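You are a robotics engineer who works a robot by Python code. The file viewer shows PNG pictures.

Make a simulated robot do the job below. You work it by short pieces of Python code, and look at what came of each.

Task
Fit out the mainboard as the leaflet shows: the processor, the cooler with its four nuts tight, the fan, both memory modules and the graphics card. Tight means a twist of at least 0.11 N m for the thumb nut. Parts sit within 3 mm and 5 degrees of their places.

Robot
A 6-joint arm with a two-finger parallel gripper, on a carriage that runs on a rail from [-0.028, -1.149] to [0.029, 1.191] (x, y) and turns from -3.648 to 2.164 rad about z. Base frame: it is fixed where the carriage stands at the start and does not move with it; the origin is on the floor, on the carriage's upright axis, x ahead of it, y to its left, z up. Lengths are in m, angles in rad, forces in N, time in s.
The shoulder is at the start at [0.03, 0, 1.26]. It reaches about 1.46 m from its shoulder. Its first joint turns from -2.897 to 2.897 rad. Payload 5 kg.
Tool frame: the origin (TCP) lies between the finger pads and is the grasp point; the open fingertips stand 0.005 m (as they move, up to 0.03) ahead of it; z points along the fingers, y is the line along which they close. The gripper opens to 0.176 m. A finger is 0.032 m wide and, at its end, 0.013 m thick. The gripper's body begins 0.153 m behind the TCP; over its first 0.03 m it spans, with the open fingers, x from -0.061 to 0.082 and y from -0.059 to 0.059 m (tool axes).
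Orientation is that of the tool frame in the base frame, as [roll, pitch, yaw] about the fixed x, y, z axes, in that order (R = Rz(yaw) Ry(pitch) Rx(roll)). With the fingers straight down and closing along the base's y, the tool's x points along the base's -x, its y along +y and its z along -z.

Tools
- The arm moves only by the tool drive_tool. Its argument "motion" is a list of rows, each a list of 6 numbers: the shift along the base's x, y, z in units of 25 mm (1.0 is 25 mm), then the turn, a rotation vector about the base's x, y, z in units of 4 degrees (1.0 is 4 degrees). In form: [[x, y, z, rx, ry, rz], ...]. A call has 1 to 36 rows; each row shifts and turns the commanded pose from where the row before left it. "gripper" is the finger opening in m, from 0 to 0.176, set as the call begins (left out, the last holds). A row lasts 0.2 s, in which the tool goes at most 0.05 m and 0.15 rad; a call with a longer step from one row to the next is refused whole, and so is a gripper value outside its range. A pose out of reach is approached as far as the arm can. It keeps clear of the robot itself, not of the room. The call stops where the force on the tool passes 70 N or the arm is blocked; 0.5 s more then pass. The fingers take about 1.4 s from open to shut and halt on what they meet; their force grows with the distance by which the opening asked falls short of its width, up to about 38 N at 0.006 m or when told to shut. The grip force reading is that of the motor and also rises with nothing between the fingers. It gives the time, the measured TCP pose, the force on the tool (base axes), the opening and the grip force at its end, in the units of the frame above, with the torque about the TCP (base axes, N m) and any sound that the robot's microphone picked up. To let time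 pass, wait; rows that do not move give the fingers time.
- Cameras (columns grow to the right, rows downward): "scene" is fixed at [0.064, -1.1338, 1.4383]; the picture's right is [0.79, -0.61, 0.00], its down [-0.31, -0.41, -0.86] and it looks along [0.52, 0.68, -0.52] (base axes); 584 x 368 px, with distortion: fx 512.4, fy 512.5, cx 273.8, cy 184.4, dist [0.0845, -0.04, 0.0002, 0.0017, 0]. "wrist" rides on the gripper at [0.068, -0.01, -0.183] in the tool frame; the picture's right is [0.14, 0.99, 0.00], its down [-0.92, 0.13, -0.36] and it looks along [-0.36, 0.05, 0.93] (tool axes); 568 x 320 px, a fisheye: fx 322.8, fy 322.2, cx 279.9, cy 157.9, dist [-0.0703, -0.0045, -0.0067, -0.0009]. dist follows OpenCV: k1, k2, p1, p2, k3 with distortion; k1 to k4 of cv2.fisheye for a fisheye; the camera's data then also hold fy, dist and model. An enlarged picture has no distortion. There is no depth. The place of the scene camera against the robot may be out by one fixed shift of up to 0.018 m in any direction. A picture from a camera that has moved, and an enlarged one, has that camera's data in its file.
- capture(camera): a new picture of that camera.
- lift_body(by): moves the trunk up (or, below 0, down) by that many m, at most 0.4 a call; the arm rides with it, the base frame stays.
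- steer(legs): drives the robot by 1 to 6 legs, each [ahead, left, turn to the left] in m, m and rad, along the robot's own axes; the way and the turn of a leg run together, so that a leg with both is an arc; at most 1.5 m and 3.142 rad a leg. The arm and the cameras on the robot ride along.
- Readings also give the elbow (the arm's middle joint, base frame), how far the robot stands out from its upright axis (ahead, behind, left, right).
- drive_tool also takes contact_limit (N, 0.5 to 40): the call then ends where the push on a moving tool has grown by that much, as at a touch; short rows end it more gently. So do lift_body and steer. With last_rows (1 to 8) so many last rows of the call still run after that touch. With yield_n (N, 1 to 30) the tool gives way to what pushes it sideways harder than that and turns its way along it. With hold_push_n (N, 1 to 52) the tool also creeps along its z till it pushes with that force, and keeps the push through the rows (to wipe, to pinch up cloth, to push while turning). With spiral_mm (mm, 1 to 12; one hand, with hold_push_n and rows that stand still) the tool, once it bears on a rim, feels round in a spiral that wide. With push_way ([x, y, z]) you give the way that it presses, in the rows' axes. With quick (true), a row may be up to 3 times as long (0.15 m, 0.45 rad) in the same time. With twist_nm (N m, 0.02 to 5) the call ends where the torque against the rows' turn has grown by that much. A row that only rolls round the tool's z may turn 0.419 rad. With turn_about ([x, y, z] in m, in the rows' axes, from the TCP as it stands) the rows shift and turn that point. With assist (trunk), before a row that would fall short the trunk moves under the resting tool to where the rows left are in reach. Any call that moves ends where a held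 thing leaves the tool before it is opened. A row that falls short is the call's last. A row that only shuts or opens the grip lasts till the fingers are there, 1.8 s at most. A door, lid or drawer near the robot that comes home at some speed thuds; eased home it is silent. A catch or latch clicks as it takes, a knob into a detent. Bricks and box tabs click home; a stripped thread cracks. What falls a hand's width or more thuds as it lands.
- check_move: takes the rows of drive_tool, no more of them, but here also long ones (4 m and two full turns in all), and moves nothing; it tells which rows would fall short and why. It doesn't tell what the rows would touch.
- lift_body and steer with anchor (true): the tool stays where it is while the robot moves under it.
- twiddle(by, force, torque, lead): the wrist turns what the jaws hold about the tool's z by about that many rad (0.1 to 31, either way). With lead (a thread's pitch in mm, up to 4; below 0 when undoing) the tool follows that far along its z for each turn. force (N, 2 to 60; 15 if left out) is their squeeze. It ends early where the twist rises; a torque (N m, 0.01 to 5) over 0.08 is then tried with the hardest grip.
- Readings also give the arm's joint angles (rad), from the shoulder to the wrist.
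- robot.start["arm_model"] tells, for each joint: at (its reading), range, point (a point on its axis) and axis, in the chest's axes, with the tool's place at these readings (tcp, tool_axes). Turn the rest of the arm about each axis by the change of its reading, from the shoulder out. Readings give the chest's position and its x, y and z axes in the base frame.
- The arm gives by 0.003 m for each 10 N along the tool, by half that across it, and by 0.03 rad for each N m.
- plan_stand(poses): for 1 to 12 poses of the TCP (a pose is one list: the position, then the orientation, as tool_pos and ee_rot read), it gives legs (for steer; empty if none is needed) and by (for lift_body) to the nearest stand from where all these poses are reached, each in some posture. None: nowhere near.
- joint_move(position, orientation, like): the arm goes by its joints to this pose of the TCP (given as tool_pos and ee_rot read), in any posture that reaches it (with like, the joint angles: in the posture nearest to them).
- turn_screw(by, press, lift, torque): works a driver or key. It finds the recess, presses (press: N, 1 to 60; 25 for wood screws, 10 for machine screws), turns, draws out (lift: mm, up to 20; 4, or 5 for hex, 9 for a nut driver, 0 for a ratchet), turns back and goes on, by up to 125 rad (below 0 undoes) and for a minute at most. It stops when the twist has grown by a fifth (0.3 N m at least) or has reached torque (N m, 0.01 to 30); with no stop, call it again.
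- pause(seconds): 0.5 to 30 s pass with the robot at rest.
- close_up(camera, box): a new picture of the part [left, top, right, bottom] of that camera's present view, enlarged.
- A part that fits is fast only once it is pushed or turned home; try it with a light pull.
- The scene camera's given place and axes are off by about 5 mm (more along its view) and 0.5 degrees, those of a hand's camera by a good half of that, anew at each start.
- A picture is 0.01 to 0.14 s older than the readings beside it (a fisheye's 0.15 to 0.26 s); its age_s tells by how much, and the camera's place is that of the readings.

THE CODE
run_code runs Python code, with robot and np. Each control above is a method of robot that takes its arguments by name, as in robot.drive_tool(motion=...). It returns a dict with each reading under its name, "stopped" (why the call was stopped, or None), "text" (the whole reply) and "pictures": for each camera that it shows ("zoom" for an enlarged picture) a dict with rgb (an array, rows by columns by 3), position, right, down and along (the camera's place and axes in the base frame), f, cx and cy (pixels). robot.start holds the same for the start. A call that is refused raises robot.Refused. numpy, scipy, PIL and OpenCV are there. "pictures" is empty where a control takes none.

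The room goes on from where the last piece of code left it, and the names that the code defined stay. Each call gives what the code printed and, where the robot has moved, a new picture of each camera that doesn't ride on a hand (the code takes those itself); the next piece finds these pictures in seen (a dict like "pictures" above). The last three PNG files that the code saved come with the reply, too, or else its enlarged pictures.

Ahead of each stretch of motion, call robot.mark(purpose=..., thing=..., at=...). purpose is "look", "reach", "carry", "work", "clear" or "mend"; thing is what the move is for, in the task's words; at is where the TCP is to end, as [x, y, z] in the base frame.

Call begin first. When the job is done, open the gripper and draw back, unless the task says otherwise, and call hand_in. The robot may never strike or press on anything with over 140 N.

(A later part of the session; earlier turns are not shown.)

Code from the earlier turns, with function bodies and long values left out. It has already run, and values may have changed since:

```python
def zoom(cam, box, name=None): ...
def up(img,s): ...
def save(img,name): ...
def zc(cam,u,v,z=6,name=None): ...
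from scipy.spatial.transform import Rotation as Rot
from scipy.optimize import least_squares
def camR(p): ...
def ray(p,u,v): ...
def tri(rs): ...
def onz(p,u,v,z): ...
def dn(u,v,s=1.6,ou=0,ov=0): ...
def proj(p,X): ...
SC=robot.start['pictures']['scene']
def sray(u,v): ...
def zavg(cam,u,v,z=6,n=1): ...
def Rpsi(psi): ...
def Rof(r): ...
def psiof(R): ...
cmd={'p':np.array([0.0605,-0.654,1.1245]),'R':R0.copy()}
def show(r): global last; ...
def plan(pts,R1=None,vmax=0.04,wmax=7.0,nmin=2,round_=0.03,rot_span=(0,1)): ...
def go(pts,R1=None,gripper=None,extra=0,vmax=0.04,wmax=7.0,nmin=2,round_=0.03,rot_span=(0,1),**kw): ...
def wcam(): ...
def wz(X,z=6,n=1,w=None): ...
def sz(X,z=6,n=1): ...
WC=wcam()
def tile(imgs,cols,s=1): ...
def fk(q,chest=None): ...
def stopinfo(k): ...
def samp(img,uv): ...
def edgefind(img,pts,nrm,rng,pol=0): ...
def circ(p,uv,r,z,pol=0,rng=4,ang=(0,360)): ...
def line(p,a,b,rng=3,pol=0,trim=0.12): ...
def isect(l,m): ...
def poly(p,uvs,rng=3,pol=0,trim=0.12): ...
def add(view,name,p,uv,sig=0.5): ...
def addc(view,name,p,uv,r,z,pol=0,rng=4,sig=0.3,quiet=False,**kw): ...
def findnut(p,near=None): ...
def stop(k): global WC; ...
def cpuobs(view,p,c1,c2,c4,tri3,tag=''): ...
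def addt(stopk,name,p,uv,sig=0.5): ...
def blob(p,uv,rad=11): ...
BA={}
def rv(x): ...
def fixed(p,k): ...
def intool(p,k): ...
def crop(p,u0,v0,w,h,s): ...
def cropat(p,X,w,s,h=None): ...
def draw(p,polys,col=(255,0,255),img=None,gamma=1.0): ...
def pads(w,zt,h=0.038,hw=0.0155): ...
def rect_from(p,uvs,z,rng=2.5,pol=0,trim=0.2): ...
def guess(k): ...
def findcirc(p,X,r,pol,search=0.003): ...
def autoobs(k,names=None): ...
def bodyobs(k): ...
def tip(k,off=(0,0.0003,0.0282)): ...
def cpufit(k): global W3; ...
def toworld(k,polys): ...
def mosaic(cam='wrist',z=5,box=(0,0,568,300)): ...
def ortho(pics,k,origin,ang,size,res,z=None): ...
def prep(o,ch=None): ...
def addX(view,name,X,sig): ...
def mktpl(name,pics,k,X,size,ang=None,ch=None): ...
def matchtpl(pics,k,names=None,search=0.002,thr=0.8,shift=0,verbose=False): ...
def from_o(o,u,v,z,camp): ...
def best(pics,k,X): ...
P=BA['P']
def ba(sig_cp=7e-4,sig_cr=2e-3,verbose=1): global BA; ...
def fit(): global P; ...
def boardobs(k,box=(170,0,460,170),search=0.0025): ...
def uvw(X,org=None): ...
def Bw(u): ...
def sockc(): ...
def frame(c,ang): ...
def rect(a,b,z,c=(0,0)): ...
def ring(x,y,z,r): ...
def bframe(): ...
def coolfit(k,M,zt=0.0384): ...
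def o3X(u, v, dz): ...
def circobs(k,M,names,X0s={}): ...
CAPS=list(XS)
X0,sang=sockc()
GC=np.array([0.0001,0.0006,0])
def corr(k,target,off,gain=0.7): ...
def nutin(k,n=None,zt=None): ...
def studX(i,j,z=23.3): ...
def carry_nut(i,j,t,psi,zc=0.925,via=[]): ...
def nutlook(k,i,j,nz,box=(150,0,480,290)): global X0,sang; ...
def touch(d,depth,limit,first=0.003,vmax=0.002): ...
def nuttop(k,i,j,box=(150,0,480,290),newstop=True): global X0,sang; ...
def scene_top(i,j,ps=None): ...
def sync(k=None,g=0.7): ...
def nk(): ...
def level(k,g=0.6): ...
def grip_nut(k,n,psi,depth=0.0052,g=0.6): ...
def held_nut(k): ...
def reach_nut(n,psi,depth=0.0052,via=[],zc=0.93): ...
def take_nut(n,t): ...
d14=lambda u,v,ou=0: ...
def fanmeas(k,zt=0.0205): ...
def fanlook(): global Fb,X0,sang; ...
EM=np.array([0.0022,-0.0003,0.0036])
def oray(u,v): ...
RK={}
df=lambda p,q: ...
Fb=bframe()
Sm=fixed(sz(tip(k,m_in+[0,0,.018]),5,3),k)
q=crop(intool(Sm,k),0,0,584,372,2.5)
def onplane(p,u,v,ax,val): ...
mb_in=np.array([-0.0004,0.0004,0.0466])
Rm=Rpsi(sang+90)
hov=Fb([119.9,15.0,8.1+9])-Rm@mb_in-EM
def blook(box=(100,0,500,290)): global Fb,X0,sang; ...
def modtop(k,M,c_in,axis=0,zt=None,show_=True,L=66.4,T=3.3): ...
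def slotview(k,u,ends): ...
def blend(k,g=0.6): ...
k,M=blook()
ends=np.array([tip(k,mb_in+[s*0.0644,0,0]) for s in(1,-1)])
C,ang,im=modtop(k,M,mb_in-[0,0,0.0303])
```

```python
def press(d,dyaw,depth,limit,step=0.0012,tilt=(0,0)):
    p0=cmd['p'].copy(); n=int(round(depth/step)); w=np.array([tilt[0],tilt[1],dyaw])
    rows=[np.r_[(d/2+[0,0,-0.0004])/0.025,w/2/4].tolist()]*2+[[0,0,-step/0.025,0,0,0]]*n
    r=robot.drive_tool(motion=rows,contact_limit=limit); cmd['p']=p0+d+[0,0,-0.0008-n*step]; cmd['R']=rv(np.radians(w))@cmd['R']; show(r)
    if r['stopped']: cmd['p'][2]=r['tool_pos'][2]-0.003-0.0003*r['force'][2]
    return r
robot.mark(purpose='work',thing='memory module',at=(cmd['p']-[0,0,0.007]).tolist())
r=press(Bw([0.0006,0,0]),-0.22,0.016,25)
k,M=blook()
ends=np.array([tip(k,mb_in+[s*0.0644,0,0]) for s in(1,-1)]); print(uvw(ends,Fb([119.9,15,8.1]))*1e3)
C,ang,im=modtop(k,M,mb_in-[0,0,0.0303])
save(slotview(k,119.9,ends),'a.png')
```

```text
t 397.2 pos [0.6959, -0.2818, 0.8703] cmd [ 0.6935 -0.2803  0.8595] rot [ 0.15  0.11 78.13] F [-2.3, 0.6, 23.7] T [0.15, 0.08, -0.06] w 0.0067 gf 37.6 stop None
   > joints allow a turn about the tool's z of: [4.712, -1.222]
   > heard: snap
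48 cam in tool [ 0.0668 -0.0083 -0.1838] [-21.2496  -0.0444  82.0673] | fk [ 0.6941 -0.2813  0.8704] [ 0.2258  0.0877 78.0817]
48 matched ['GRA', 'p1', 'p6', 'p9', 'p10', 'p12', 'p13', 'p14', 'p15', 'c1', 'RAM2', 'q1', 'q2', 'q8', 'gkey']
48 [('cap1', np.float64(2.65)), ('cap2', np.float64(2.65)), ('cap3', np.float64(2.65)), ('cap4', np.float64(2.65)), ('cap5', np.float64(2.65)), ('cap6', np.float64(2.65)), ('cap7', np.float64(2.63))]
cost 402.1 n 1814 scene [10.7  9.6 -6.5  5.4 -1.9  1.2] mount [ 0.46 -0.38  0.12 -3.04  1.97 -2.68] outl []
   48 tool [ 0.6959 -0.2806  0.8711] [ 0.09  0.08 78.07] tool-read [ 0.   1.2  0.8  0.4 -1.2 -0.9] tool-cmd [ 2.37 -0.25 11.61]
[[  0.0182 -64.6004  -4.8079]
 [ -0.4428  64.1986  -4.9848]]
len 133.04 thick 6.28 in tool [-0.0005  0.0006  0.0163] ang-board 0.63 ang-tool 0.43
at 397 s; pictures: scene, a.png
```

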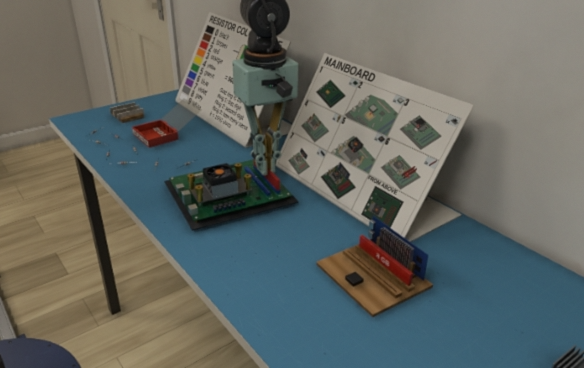

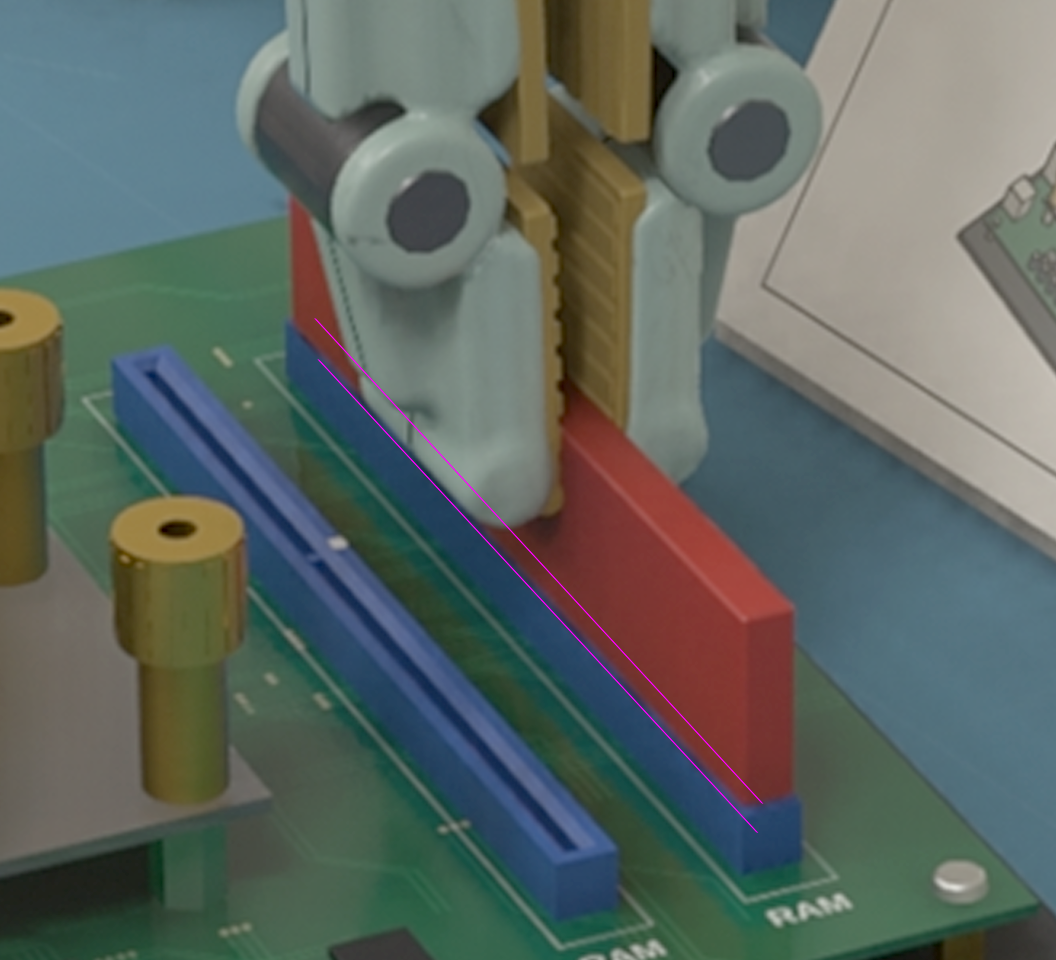

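```python
r=go(cmd['p']+[0,0,0.0098],vmax=0.004,extra=2)
BL=onz(SC,*sray(276,165),0.80);BR=onz(SC,*sray(410,241),0.80); e=(BR-BL)/np.linalg.norm(BR-BL)
for B_,uv in((BL,(324,54)),(BR,(473,104))):
    o,d=ray(SC,*sray(*uv)); print(B_,o+d*((B_-o)@e)/(d@e))
m2=(RK['m2a']+RK['m2b'])/2
a=m2+[0,0,0.1]-cmd['p']; b=Fb([95.9,15,40])-m2-[0,0,0.1]
print(robot.check_move(motion=[np.r_[a/0.025,0,0,-83.7/4].tolist(),np.r_[b/0.05,0,0,-93.15/4].tolist(),np.r_[b/0.05,0,0,-93.15/4].tolist()])['text'])
```

```text
t 398.5 pos [0.6959, -0.2819, 0.8703] cmd [ 0.6935 -0.2803  0.8693] rot [ 0.21  0.   78.13] F [-2.2, 3.2, 0.7] T [0.02, 0.03, -0.05] w 0.0067 gf 37.1 stop None
   > mean force: [-2.2, 1.44, 0.23]
   > joints allow a turn about the tool's z of: [4.712, -1.222]
[ 0.7723 -0.2196  0.8   ] [ 0.9269 -0.2121  1.0572]
[ 0.7926 -0.6373  0.8   ] [ 0.9257 -0.6309  1.0601]
every row is in reach
at 399 s; pictures: scene
```

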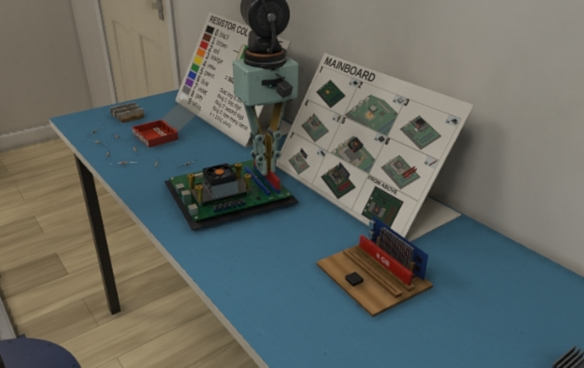

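```python
r=go(cmd['p']+[0,0,0.0015],extra=2)
mf=r.get('mean force'); print(mf)
assert mf[2]<-2.0 and r['tool_pos'][2]<0.8716
robot.mark(purpose='clear',thing='memory module',at=(cmd['p']+[0,0,0.025]).tolist())
r=robot.drive_tool(motion=[[0]*6]+[[0,0,z/0.025,0,0,0] for z in(.005,.012,.018,.015)],gripper=0.02); cmd['p'][2]+=0.05; show(r)
EM=np.array([0.0025,-0.0004,0.0032])
R2=Rpsi(-5.8); m2_in=GC+[-0.005,0,0.0016]; tgt=m2-R2@m2_in-EM
robot.mark(purpose='reach',thing='memory module',at=tgt.tolist())
r=go([np.r_[cmd['p'][:2]*0.85+tgt[:2]*0.15,0.935],np.r_[tgt[:2],0.93],tgt+[0,0,0.035]],R2,gripper=0.15,vmax=0.035,round_=0.04,rot_span=(0,0.8))
k=nk(); stop(k); autoobs(k); bodyobs(k); fit()
Mr=mosaic('wrist',6,(130,60,450,240))
def redtop(k,M,C,a,L=66.4,T=3.3,show_=True):
    o=ortho(M,k,C,a,(0.2,0.075),0.000125); F=frame(C,a)
    return o,draw(o,[F(rect(L,T,0))],gamma=.75)
o,im=redtop(k,Mr,m2,84.2); save(im,'b.png')
Pt,Rt=BA['tool'][k]; print('module in tool',Rt.T@(m2-Pt)-GC)
save(tile([WC['rgb'],sz(m2+[0,0,.02],3)['rgb']],2,1.3),'a.png')
```

```text
t 399.4 pos [0.6958, -0.2818, 0.8704] cmd [ 0.6935 -0.2803  0.8708] rot [ 0.03  0.   78.13] F [2.1, 2.8, -6.2] T [0.01, -0.05, -0.02] w 0.0067 gf 37.1 stop None
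   > mean force: [2.12, 2.94, -5.81]
   > joints allow a turn about the tool's z of: [4.712, -1.222]
[2.12, 2.94, -5.81]
t 402.1 pos [0.6969, -0.2829, 0.9224] cmd [ 0.6935 -0.2803  0.9208] rot [-0.09  0.   77.67] F [0.6, 0.4, -0.5] T [0.02, 0.01, 0.0] w 0.0198 gf 0.0 stop None
   > joints allow a turn about the tool's z of: [4.712, -1.222]
t 406.2 pos [0.6814, -0.6565, 0.8778] cmd [ 0.6805 -0.6545  0.8742] rot [ 0.21  0.11 -5.82] F [0.2, -0.2, -0.4] T [-0.04, 0.01, 0.03] w 0.1501 gf 0.0 stop None
   > joints allow a turn about the tool's z of: [3.665, -2.269]
49 cam in tool [ 0.0662 -0.0081 -0.1825] [-21.1498  -0.0773  82.015 ] | fk [ 0.6805 -0.6562  0.877 ] [ 0.1098  0.2499 -5.6912]
seen []
body ['bs0', 'bs1', 'bs2', 'bs3']
cost 405.1 n 1822 scene [10.6  9.5 -6.5  5.4 -1.9  1.3] mount [ 0.44 -0.38  0.14 -3.01  1.99 -2.7 ] outl []
   49 tool [ 0.6821 -0.6562  0.8771] [ 0.14  0.19 -5.81] tool-read [ 0.7  0.3 -0.7 -1.1  1.5  0.2] tool-cmd [ 1.57 -1.7   2.96]
module in tool [-0.0059  0.0013  0.0363]
at 406 s; pictures: scene, b.png, a.png
```

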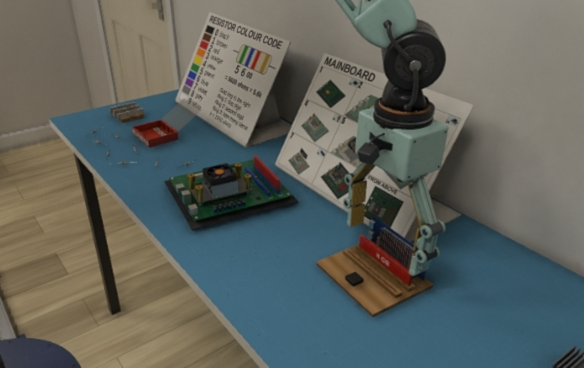

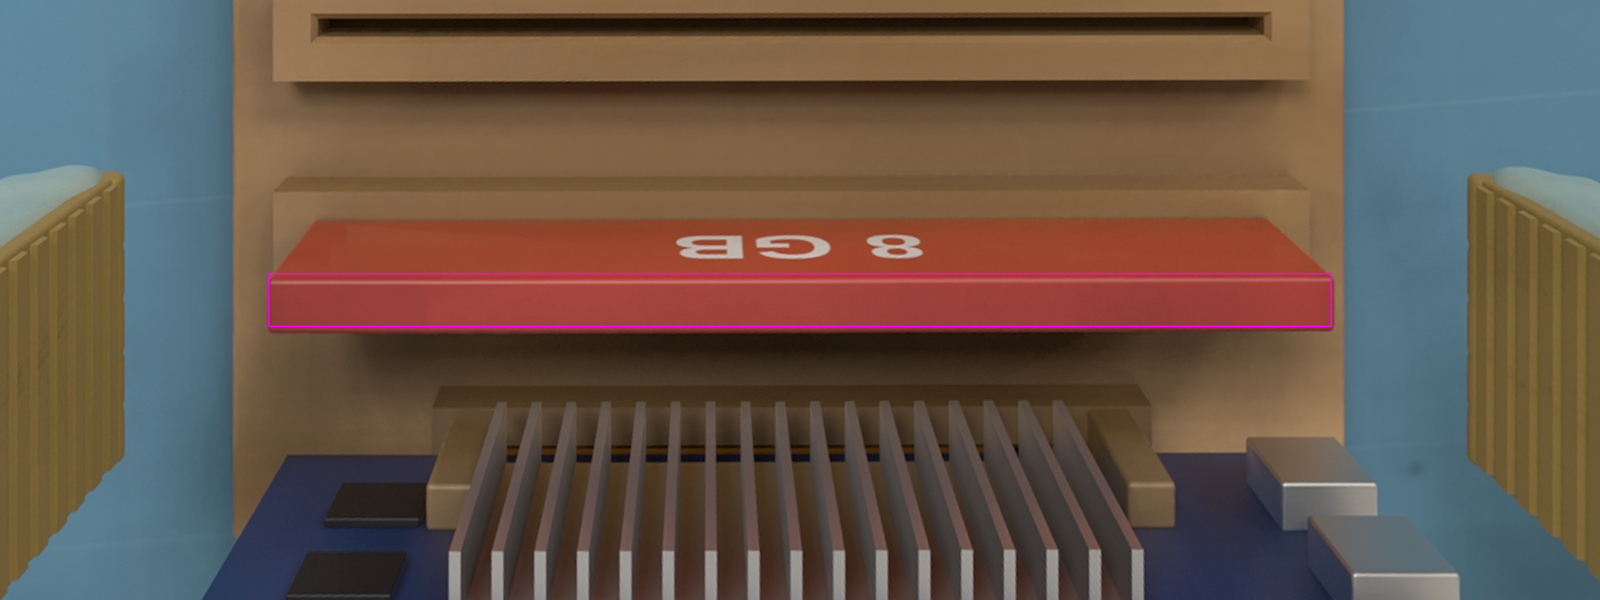

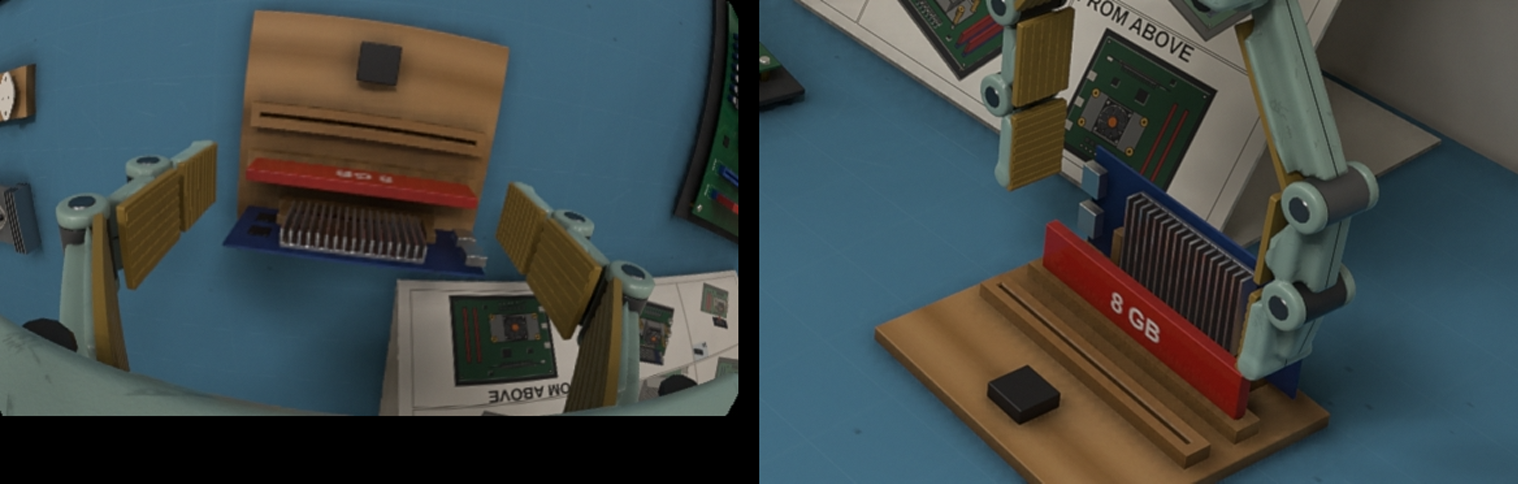

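```python
M49=Mr
r=go(cmd['p']+[0.0005,0.0003,-0.0345],vmax=0.008,contact_limit=6)
k=nk(); stop(k); autoobs(k); bodyobs(k); fit()
Mr=mosaic('wrist',6,(130,90,450,280)); o,im=redtop(k,Mr,m2,84.2); save(im,'b.png')
Pt,Rt=BA['tool'][k]; print('module in tool',Rt.T@(m2-Pt)-GC)
save(tile([WC['rgb'],sz(m2+[0,0,.01],4)['rgb']],2,1.3),'a.png')
```

```text
t 408.1 pos [0.6819, -0.6545, 0.8444] cmd [ 0.681  -0.6542  0.8397] rot [ 0.21  0.11 -5.82] F [-0.3, 0.9, -0.6] T [-0.04, -0.01, -0.03] w 0.1501 gf 0.1 stop None
   > joints allow a turn about the tool's z of: [3.665, -2.269]
50 cam in tool [ 0.0677 -0.0087 -0.1838] [-21.1687  -0.1907  82.1016] | fk [ 0.6821 -0.6553  0.8456] [ 0.0384  0.1599 -5.8037]
seen []
body ['bs0', 'bs1', 'bs3']
cost 407.9 n 1828 scene [10.7  9.6 -6.6  5.5 -1.9  1.2] mount [ 0.43 -0.37  0.13 -2.98  2.02 -2.65] outl []
   50 tool [ 0.6826 -0.6548  0.845 ] [ 0.1   0.18 -5.82] tool-read [ 0.7 -0.3  0.6 -1.7  1.4  0.1] tool-cmd [ 1.57 -0.52  5.38]
module in tool [-0.0055 -0.0001  0.0043]
at 408 s; pictures: scene, b.png, a.png
```

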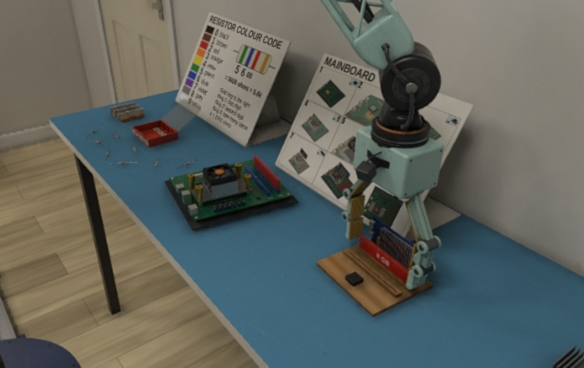

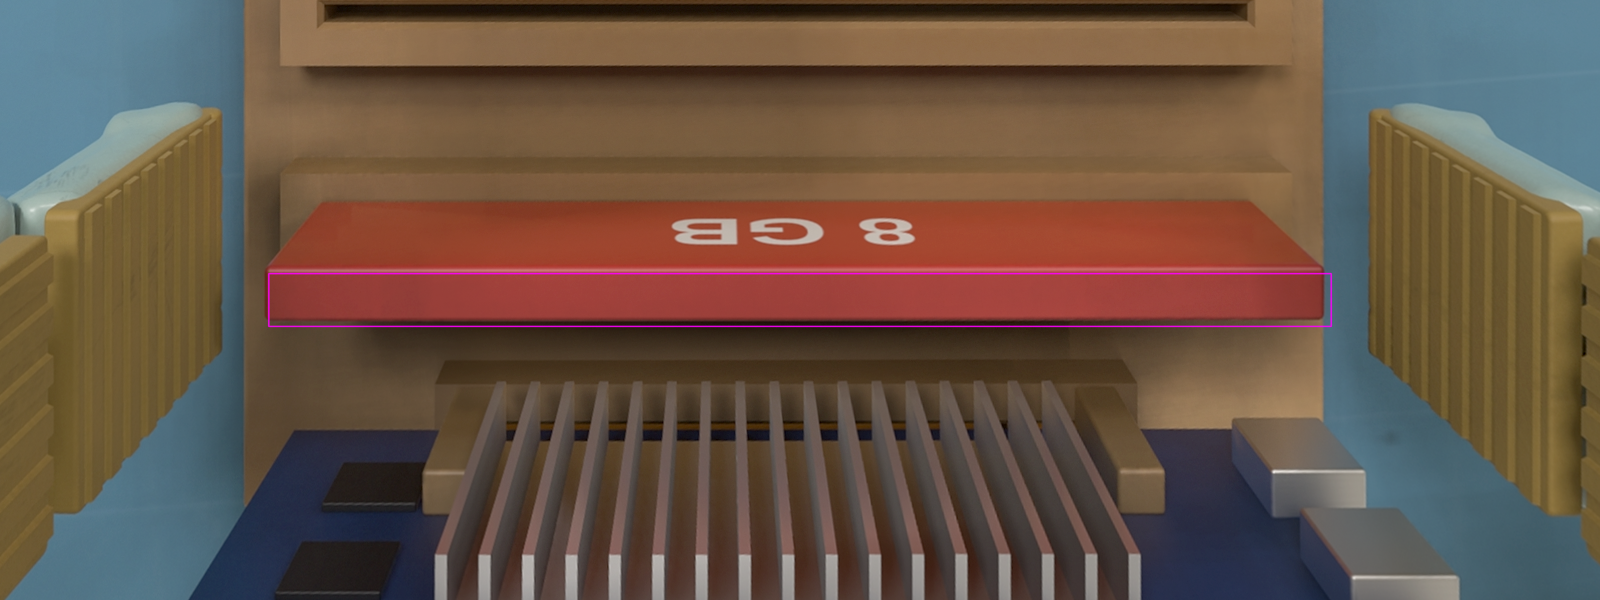

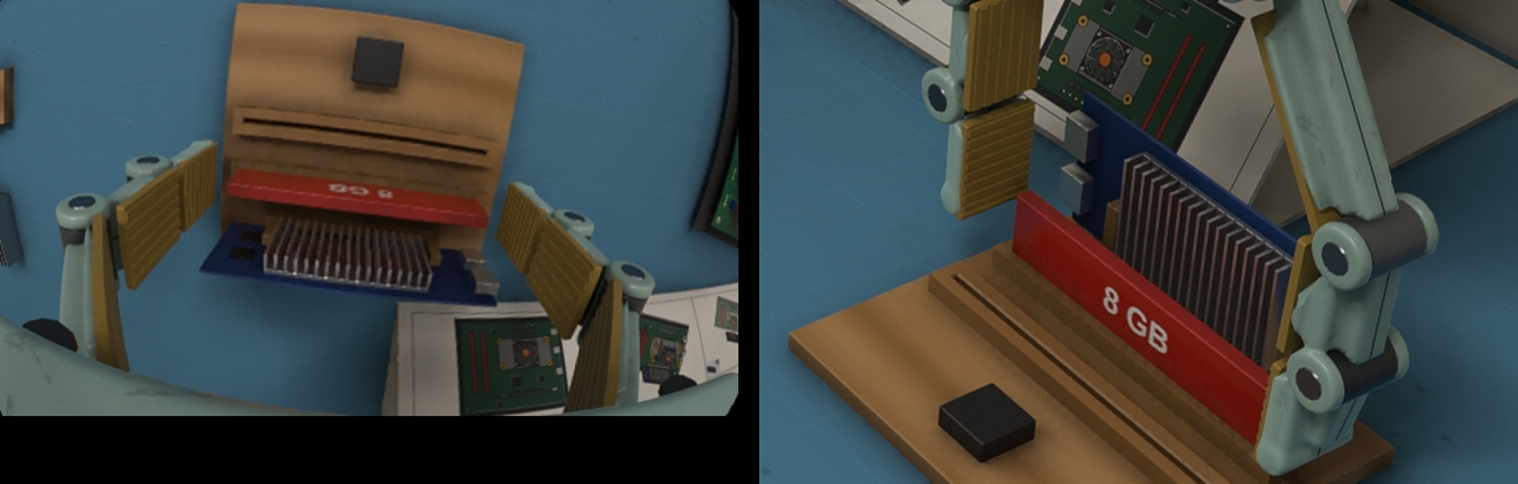

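```python
r=robot.drive_tool(motion=[[0]*6],gripper=0.124); show(r); assert 0.129<r['width']<0.135
M50=Mr
mb2=GC+[-0.005,0,0.005+0.0303]; R3=Rpsi(sang-180)
hov=Fb([95.9,15.0,8.1+9])-R3@mb2-EM
robot.mark(purpose='carry',thing='memory module',at=(hov-[0,0,0.0137]).tolist())
pts=[np.r_[cmd['p'][:2],0.945],np.r_[hov[:2],0.945],hov]
rows,pe,_=plan(pts,Rpsi(-5.8-170),0.028,7.3,2,0.035,(0.16,0.80)); tot=sang-180-psiof(cmd['R'])[2]; rows[:,5]*=tot/(rows[:,5].sum()*4); print(len(rows),tot,np.abs(rows[:,5]).max()*4)
print(robot.check_move(motion=rows.tolist())['text'])
r=robot.drive_tool(motion=rows.tolist()); cmd['p']=pe;cmd['R']=R3; show(r); print(r['joint angles'])
k,M=blook((80,20,500,300))
def modside(k,M):
    C=tip(k,mb2-[0,0,0.0303]); o=ortho(M,k,C,sang-90,(0.16,0.04),0.0001); F=frame(C,sang-90); return o,draw(o,[F(rect(66.5,3.3,0))],gamma=.7)
o,im=modside(k,M); save(im,'b.png')
ends=np.array([tip(k,mb2+[0,s*0.0644,0]) for s in(1,-1)]); print(uvw(ends,Fb([95.9,15,8.1]))*1e3)
save(slotview(k,95.9,ends),'a.png')
```

```text
t 409.4 pos [0.6839, -0.6543, 0.8424] cmd [ 0.681  -0.6542  0.8397] rot [ 0.21  0.11 -5.82] F [-0.8, 0.6, 0.1] T [0.01, 0.0, -0.02] w 0.1329 gf 37.1 stop None
   > mean force: [0.02, 0.07, 0.01]
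   > joints allow a turn about the tool's z of: [3.665, -2.269]
36 -186.33046356671056 8.59744566917038
every row is in reach
t 417.0 pos [0.6736, -0.2777, 0.8726] cmd [ 0.6747 -0.275   0.8705] rot [ -0.38  -0.06 168.08] F [-1.0, 0.6, -1.0] T [0.0, 0.01, 0.05] w 0.1329 gf 36.9 stop None
   > joints allow a turn about the tool's z of: [0.0, -5.934]
[0.41, 0.871, 0.0, 1.983, 0.021, 0.29, 2.918]
51 cam in tool [ 0.0699 -0.011  -0.1827] [-21.2172   0.0696  82.0231] | fk [ 0.6735 -0.2776  0.873 ] [ -0.3655  -0.0722 168.1748]
51 matched ['GRA', 'p1', 'p2', 'p4', 'p6', 'p7', 'p10', 'p12', 'p14', 'p15', 'RAM2', 'key1', 'q1', 'q2', 'q4', 'gkey']
51 [('cap1', np.float64(2.65)), ('cap2', np.float64(2.65)), ('cap3', np.float64(2.67)), ('cap4', np.float64(2.67)), ('cap5', np.float64(2.69)), ('cap6', np.float64(2.69)), ('cap7', np.float64(2.68))]
cost 416.7 n 1874 scene [10.6  9.6 -6.6  5.5 -1.9  1.2] mount [ 0.46 -0.4   0.14 -3.    1.99 -2.65] outl []
   51 tool [ 0.6748 -0.2767  0.8726] [ -0.31  -0.1  168.1 ] tool-read [ 1.2  1.  -0.  -0.9  1.   0.3] tool-cmd [ 0.06 -1.73  2.08]
[[ -1.9034 -66.0202   7.5416]
 [ -2.4231  62.7768   8.2468]]
at 417 s; pictures: scene, b.png, a.png
```

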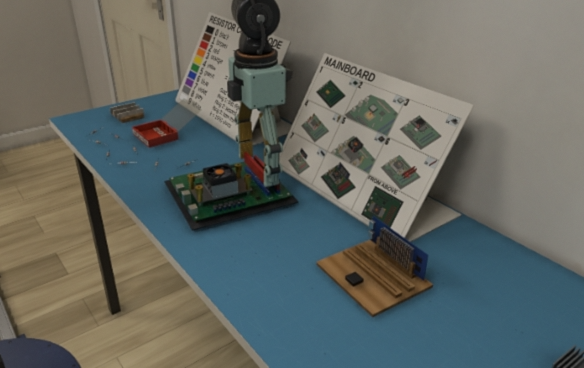

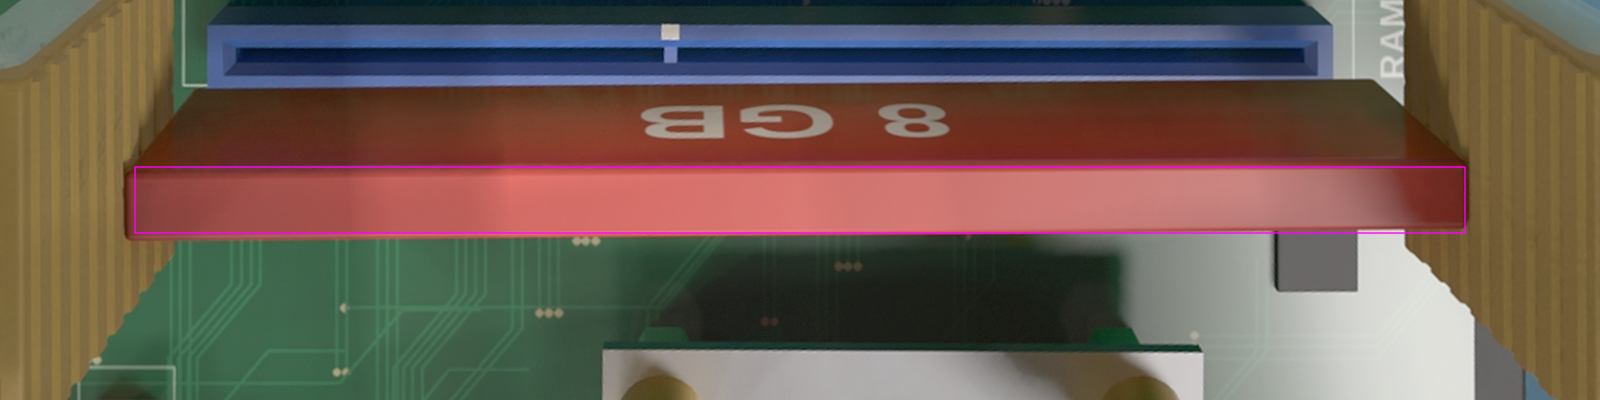

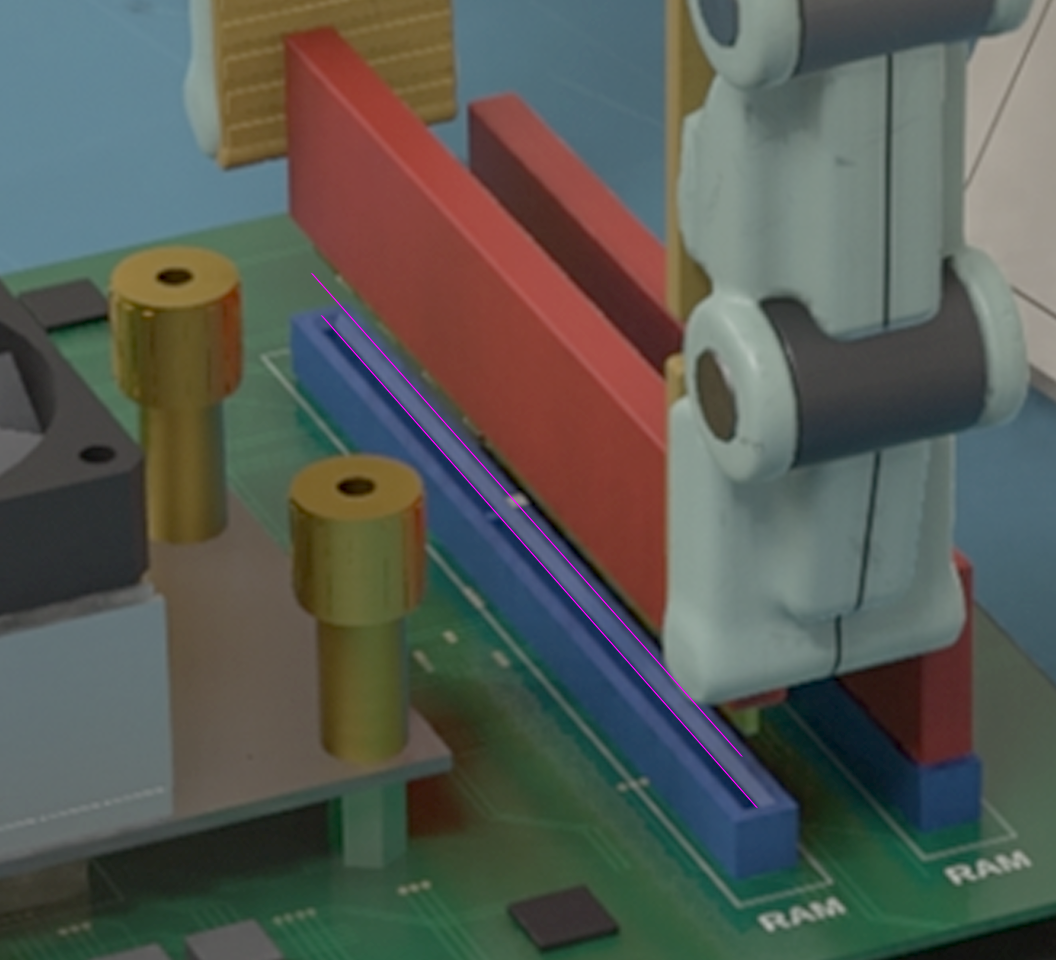

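```python
def edgefit(views,C,R,iters=(14,6,3),prior=(0.005,0.05)):
    """views: [(pic,[(A,B,pol)...])], A,B in mm in the part's frame"""
    x=np.zeros(6)
    for rng in iters:
        obs=[]
        for p,edges in views:
            for A,B,pol in edges:
                t=np.linspace(0,1,25)[:,None]; Q=(np.array(A)*(1-t)+np.array(B)*t)/1e3; uv=proj(p,C+x[:3]+Q@(rv(x[3:])@R).T); H,W=p['rgb'].shape[:2]
                ok=(uv[:,0]>rng)&(uv[:,0]<W-rng)&(uv[:,1]>rng)&(uv[:,1]<H-rng)
                if ok.sum()<3: continue
                d=uv[-1]-uv[0];d/=np.linalg.norm(d);n=np.array([d[1],-d[0]]); n*=np.sign(n@(uv[12]-proj(p,C+x[:3]+rv(x[3:])@R@np.array(pol[1])/1e3)[0]))
                E,w=edgefind(p['rgb'],uv[ok],np.tile(n,(ok.sum(),1)),rng*(0.5 if p['cam']=='scene' else 1.4),pol[0]); obs.append((p,Q[ok],E,n,np.sqrt(np.minimum(w/max(np.median(w),1e-6),1))))
        f=least_squares(lambda x:np.concatenate([w*((proj(p,C+x[:3]+Q@(rv(x[3:])@R).T)-E)@n) for p,Q,E,n,w in obs]+[x[:3]/prior[0],x[3:]/prior[1]]),x,loss='soft_l1',f_scale=0.7,x_scale=1e-3); x=f.x
    print('edge res',[round(float(np.median((proj(p,C+x[:3]+Q@(rv(x[3:])@R).T)-E)@n)),1) for p,Q,E,n,w in obs])
    return C+x[:3],rv(x[3:])@R
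def modfit(k,M,C):
    Rb=Rot.from_euler('z',sang,degrees=True).as_matrix(); pol=([-1,.5,.5],(0,0,17)); T,L,z0,z1=3.3,66.5,4.8,30.3
    we=[((-T,-60,z1),(-T,60,z1),pol),((T,-60,z0),(T,60,z0),pol),((T,L,z0+3),(T,L,z1-3),([-.3,1,0],(0,0,17))),((T,-L,z0+3),(T,-L,z1-3),([-.3,1,0],(0,0,17)))]
    se=[((-T,-25,z0),(-T,62,z0),pol),((T,25,z1),(T,50,z1),pol),((-T,L,z0+2),(-T,L,z0+9),pol)]
    ps=fixed(sz(Fb([95.9,15,18]),6,3),k)
    C,R=edgefit([(fixed(p,k),we) for p in M]+[(ps,se)],C,Rb)
    ends=np.array([C+R@[0,s*0.0644,0] for s in(-1,1)]); print(uvw(ends,Fb([95.9,15,8.1]))*1e3,'rot',np.round(Rot.from_matrix(Rb.T@R).as_rotvec(degrees=True),2))
    q=cropat(ps,Fb([95.9,15,18]),330,3.2,300); B_=lambda Q:C+np.array(Q)/1e3@R.T
    save(draw(q,[B_(rect(T,L,z1)),[ends[0]],B_([(0,12,-2)])],gamma=.6),'a.png'); return C,R
Cm,Rmod=modfit(k,M,tip(k,mb2-[0,0,0.002])); Pt,Rt=BA['tool'][k]; mb2=Rt.T@(Cm-Pt); Rin=Rt.T@Rmod; print(mb2)
```

```text
edge res [-0.1, 0.9, 0.9, 0.4, 0.1, 0.1, -0.3, -0.1, 0.2, 0.7, 0.0, 0.0, -0.2, -0.3, -0.5, 0.0, 0.9, 1.5, -0.5, 0.3]
[[ -1.7835 -65.7959   7.7053]
 [ -1.2306  62.9349  11.8911]] rot [ 1.86 -0.11 -0.25]
[-0.0042  0.0004  0.0334]
at 417 s; pictures: a.png
```

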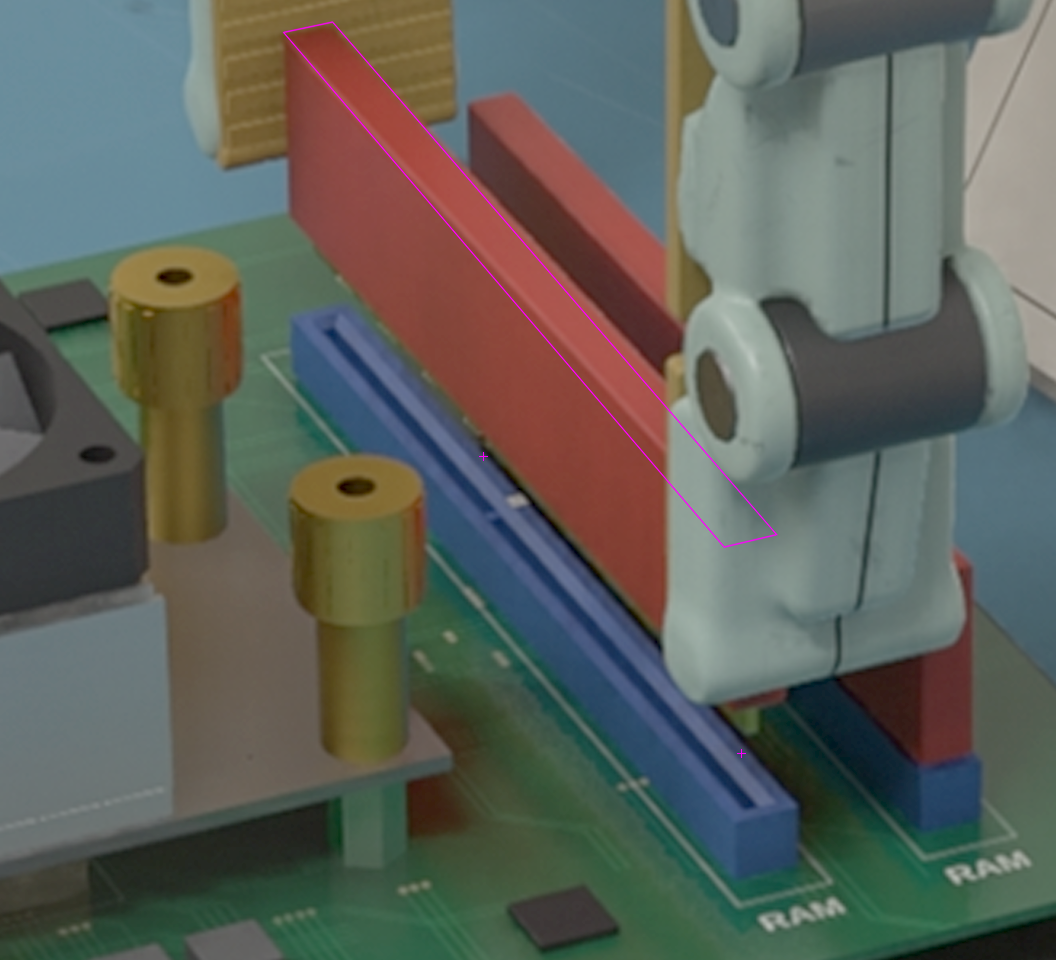

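```python
ps=fixed(sz(Fb([95.9,15,18]),6,4),k); q=cropat(ps,Fb([95.9,15,18]),330,3.2,300); cw=BA['cam'][k][0]
def oray2(o,u,v):
    d=onz(o,u,v,o['position'][2]-100)-cw; return cw,d/np.linalg.norm(d)
org=Fb([95.9,15,8.1])
for n,a,b in(('near bottom +u',(1374,80),(786,699)),('far top +u',(126,171),(333,27)),('far top -u',(127,240),(286,35)),('slot near +u',(1332,24),(797,803)),('slot far +u',(208,25),(343,306))):
    X,e=tri([oray2(o,*a),ray(q,*b)]); print(n,uvw(X,org)*1e3,np.round(e,4))
save(tile([draw(crop(q,690,650,160,160,4),[],gamma=.55),draw(crop(q,250,0,160,160,4),[],gamma=.55)],2),'a.png')
```

```text
near bottom +u [  2.6551 -67.6015  14.9625] [0.0004 0.0004]
far top +u [ 2.101  64.4479 41.3739] [0.0002 0.0002]
far top -u [-4.4111 64.1452 41.8736] [0.0003 0.0003]
slot near +u [  4.3219 -67.5747   0.3189] [0.0001 0.0001]
slot far +u [ 3.7818 67.751  -0.4735] [0.0001 0.0001]
at 417 s; pictures: a.png
```

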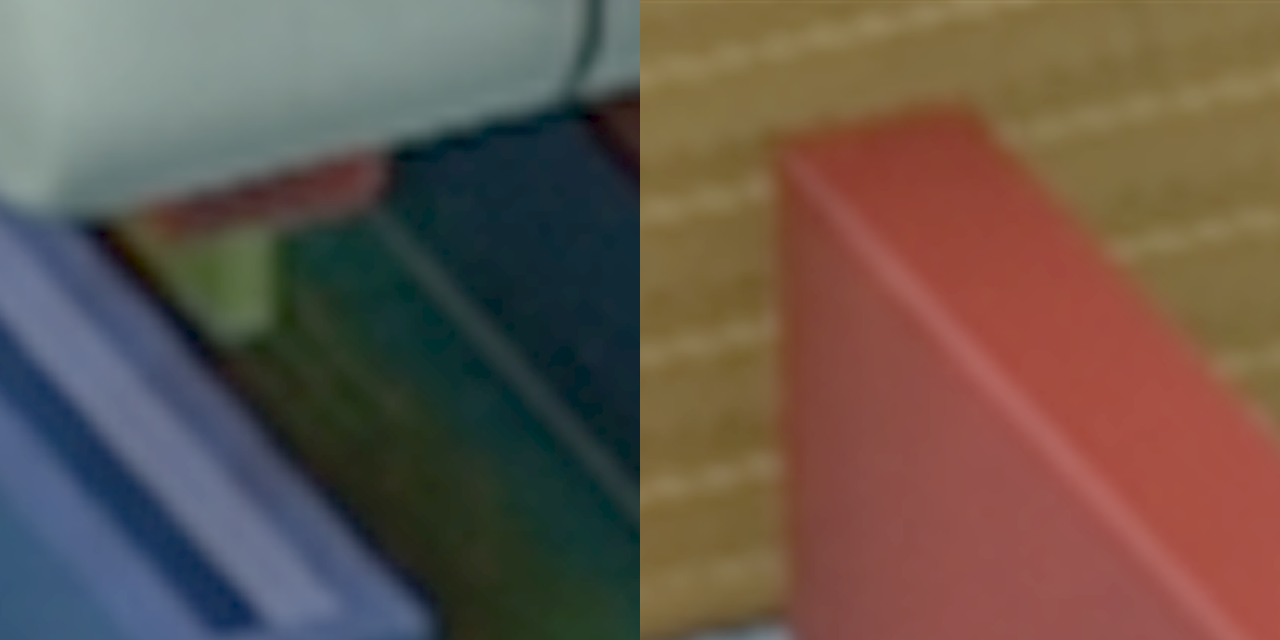

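```python
Pt,Rt=BA['tool'][k]; ends_in=np.array([Rt.T@(Fb([95.9-0.95,15-1.6+s*64.4,8.1+z])-Pt) for s,z in((-1,10.1),(1,11.3))])
r=go(cmd['p']+Bw([-0.0004,0.0001,-0.008]),vmax=0.002,contact_limit=5)
k,M=blook((80,20,500,300))
ends=np.array([tip(k,e) for e in ends_in]); print(uvw(ends,Fb([95.9,15,8.1]))*1e3)
o,im=modside(k,M); save(im,'b.png'); save(slotview(k,95.9,ends),'a.png')
```

```text
t 418.8 pos [0.6748, -0.276, 0.867] cmd [ 0.6743 -0.2748  0.8625] rot [ -0.09   0.46 168.2 ] F [0.5, 0.2, 0.2] T [0.02, 0.03, -0.02] w 0.1329 gf 37.4 stop None
   > joints allow a turn about the tool's z of: [0.0, -5.934]
52 cam in tool [ 0.0685 -0.0114 -0.1822] [-21.2505  -0.108   82.1735] | fk [ 0.6736 -0.2763  0.8658] [ -0.1582   0.2913 168.0391]
52 matched ['GRA', 'p1', 'p4', 'p6', 'p7', 'p11', 'p12', 'p14', 'p15', 'RAM2', 'key1', 'q1', 'q2', 'q4', 'gkey']
52 [('cap1', np.float64(2.64)), ('cap2', np.float64(2.65)), ('cap3', np.float64(2.66)), ('cap4', np.float64(2.66)), ('cap5', np.float64(2.68)), ('cap6', np.float64(2.69)), ('cap7', np.float64(2.67))]
cost 430.9 n 1918 scene [10.6  9.6 -6.7  5.5 -2.   1.2] mount [ 0.51 -0.43  0.17 -2.99  1.88 -2.61] outl []
   52 tool [ 0.676  -0.2747  0.8656] [ -0.12   0.35 168.11] tool-read [ 1.2  1.3 -1.4  0.9  1.8 -1.5] tool-cmd [1.62 0.12 3.04]
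[[  0.0862 -63.8639   3.2257]
 [  0.057   64.9394   3.9999]]
at 419 s; pictures: scene, b.png, a.png
```

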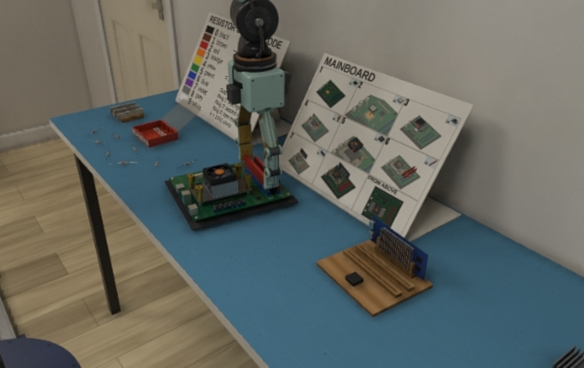

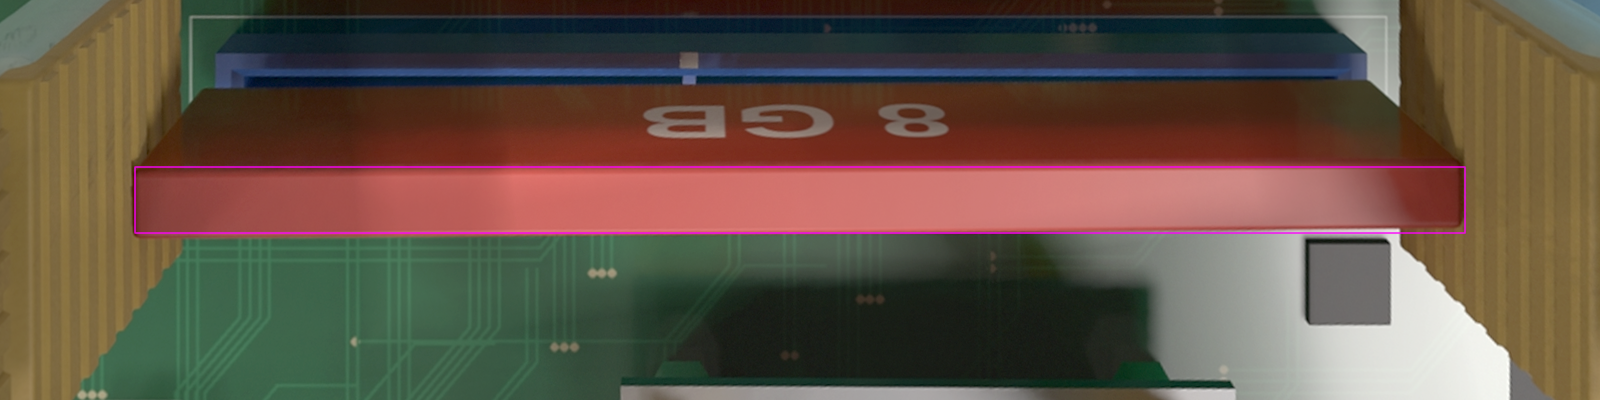

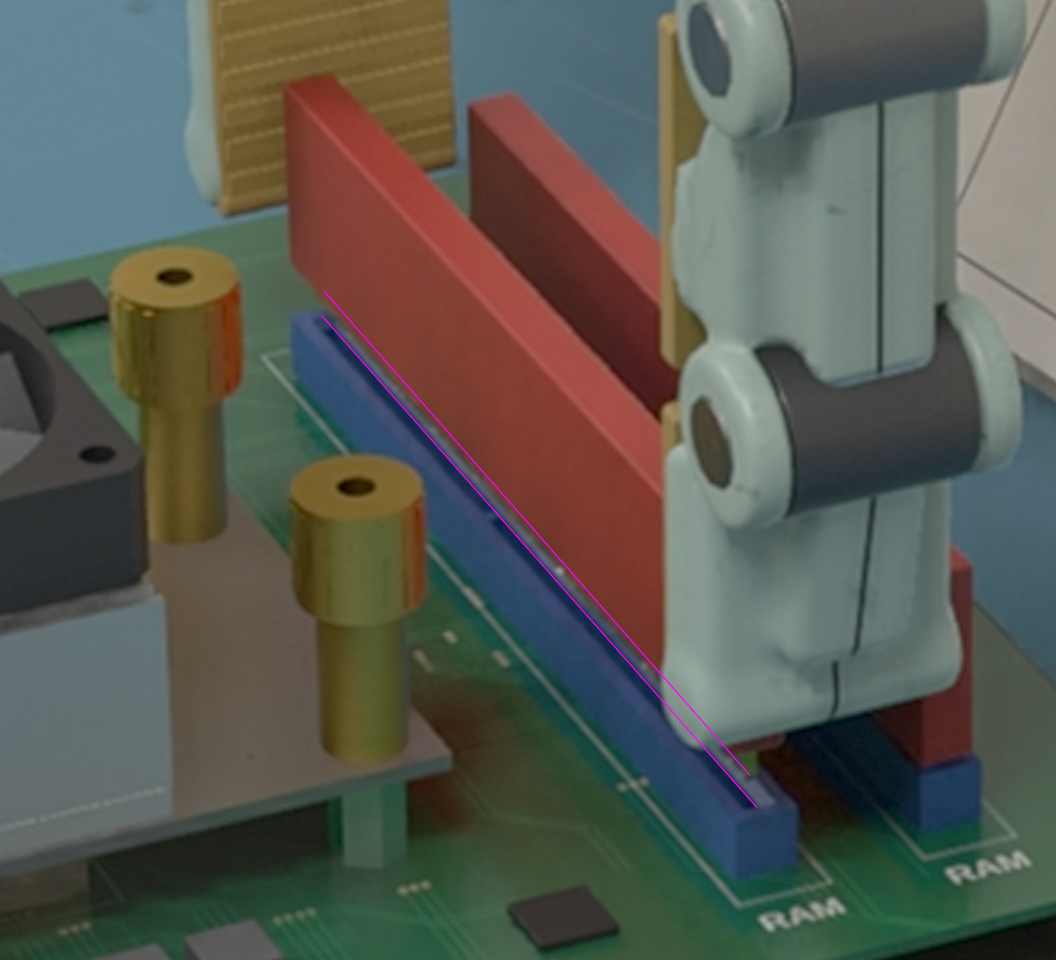

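```python
robot.mark(purpose='work',thing='memory module',at=(cmd['p']-[0,0,0.0085]).tolist())
r=press(Bw([-0.0001,-0.0004,0]),0,0.0168,25)
k,M=blook((80,20,500,300))
ends=np.array([tip(k,e) for e in ends_in]); print(uvw(ends,Fb([95.9,15,8.1]))*1e3)
o,im=modside(k,M); save(im,'b.png'); save(slotview(k,95.9,ends[:1]),'a.png')
```

```text
t 422.6 pos [0.6765, -0.2763, 0.8581] cmd [ 0.6742 -0.2752  0.8449] rot [ -0.03   0.46 168.14] F [0.8, 0.6, -1.1] T [0.1, -0.05, -0.01] w 0.1329 gf 37.2 stop stopped in row 16: the force on the tool changed by as much as was asked; the commanded pose now lies on the row's line, as far along as the tool got
   > joints allow a turn about the tool's z of: [0.0, -5.934]
   > heard: snap
   > stopped in row 16: the force on the tool changed by as much as was asked; the commanded pose now lies on the row's line, as far along as the tool got
53 cam in tool [ 0.0678 -0.0106 -0.1822] [-21.2551  -0.0901  82.3221] | fk [ 0.6759 -0.2762  0.8579] [ -0.0455   0.4428 168.0275]
53 matched ['GRA', 'p1', 'p4', 'p6', 'p7', 'p10', 'p11', 'p12', 'p14', 'p15', 'RAM2', 'q1', 'q2', 'q4', 'gkey']
53 [('cap1', np.float64(2.64)), ('cap2', np.float64(2.64)), ('cap3', np.float64(2.64)), ('cap4', np.float64(2.65)), ('cap5', np.float64(2.66)), ('cap6', np.float64(2.68)), ('cap7', np.float64(2.7))]
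cost 438.8 n 1962 scene [10.6  9.6 -6.7  5.5 -2.   1.2] mount [ 0.51 -0.43  0.19 -2.99  1.84 -2.58] outl []
   53 tool [ 0.6762 -0.2756  0.8572] [ -0.06   0.39 168.03] tool-read [-0.3  0.7 -0.9  0.7  1.1 -2. ] tool-cmd [ 2.   -0.41  1.82]
[[  0.3932 -64.7352  -5.0123]
 [  0.5557  64.0688  -4.3772]]
at 423 s; pictures: scene, b.png, a.png
```

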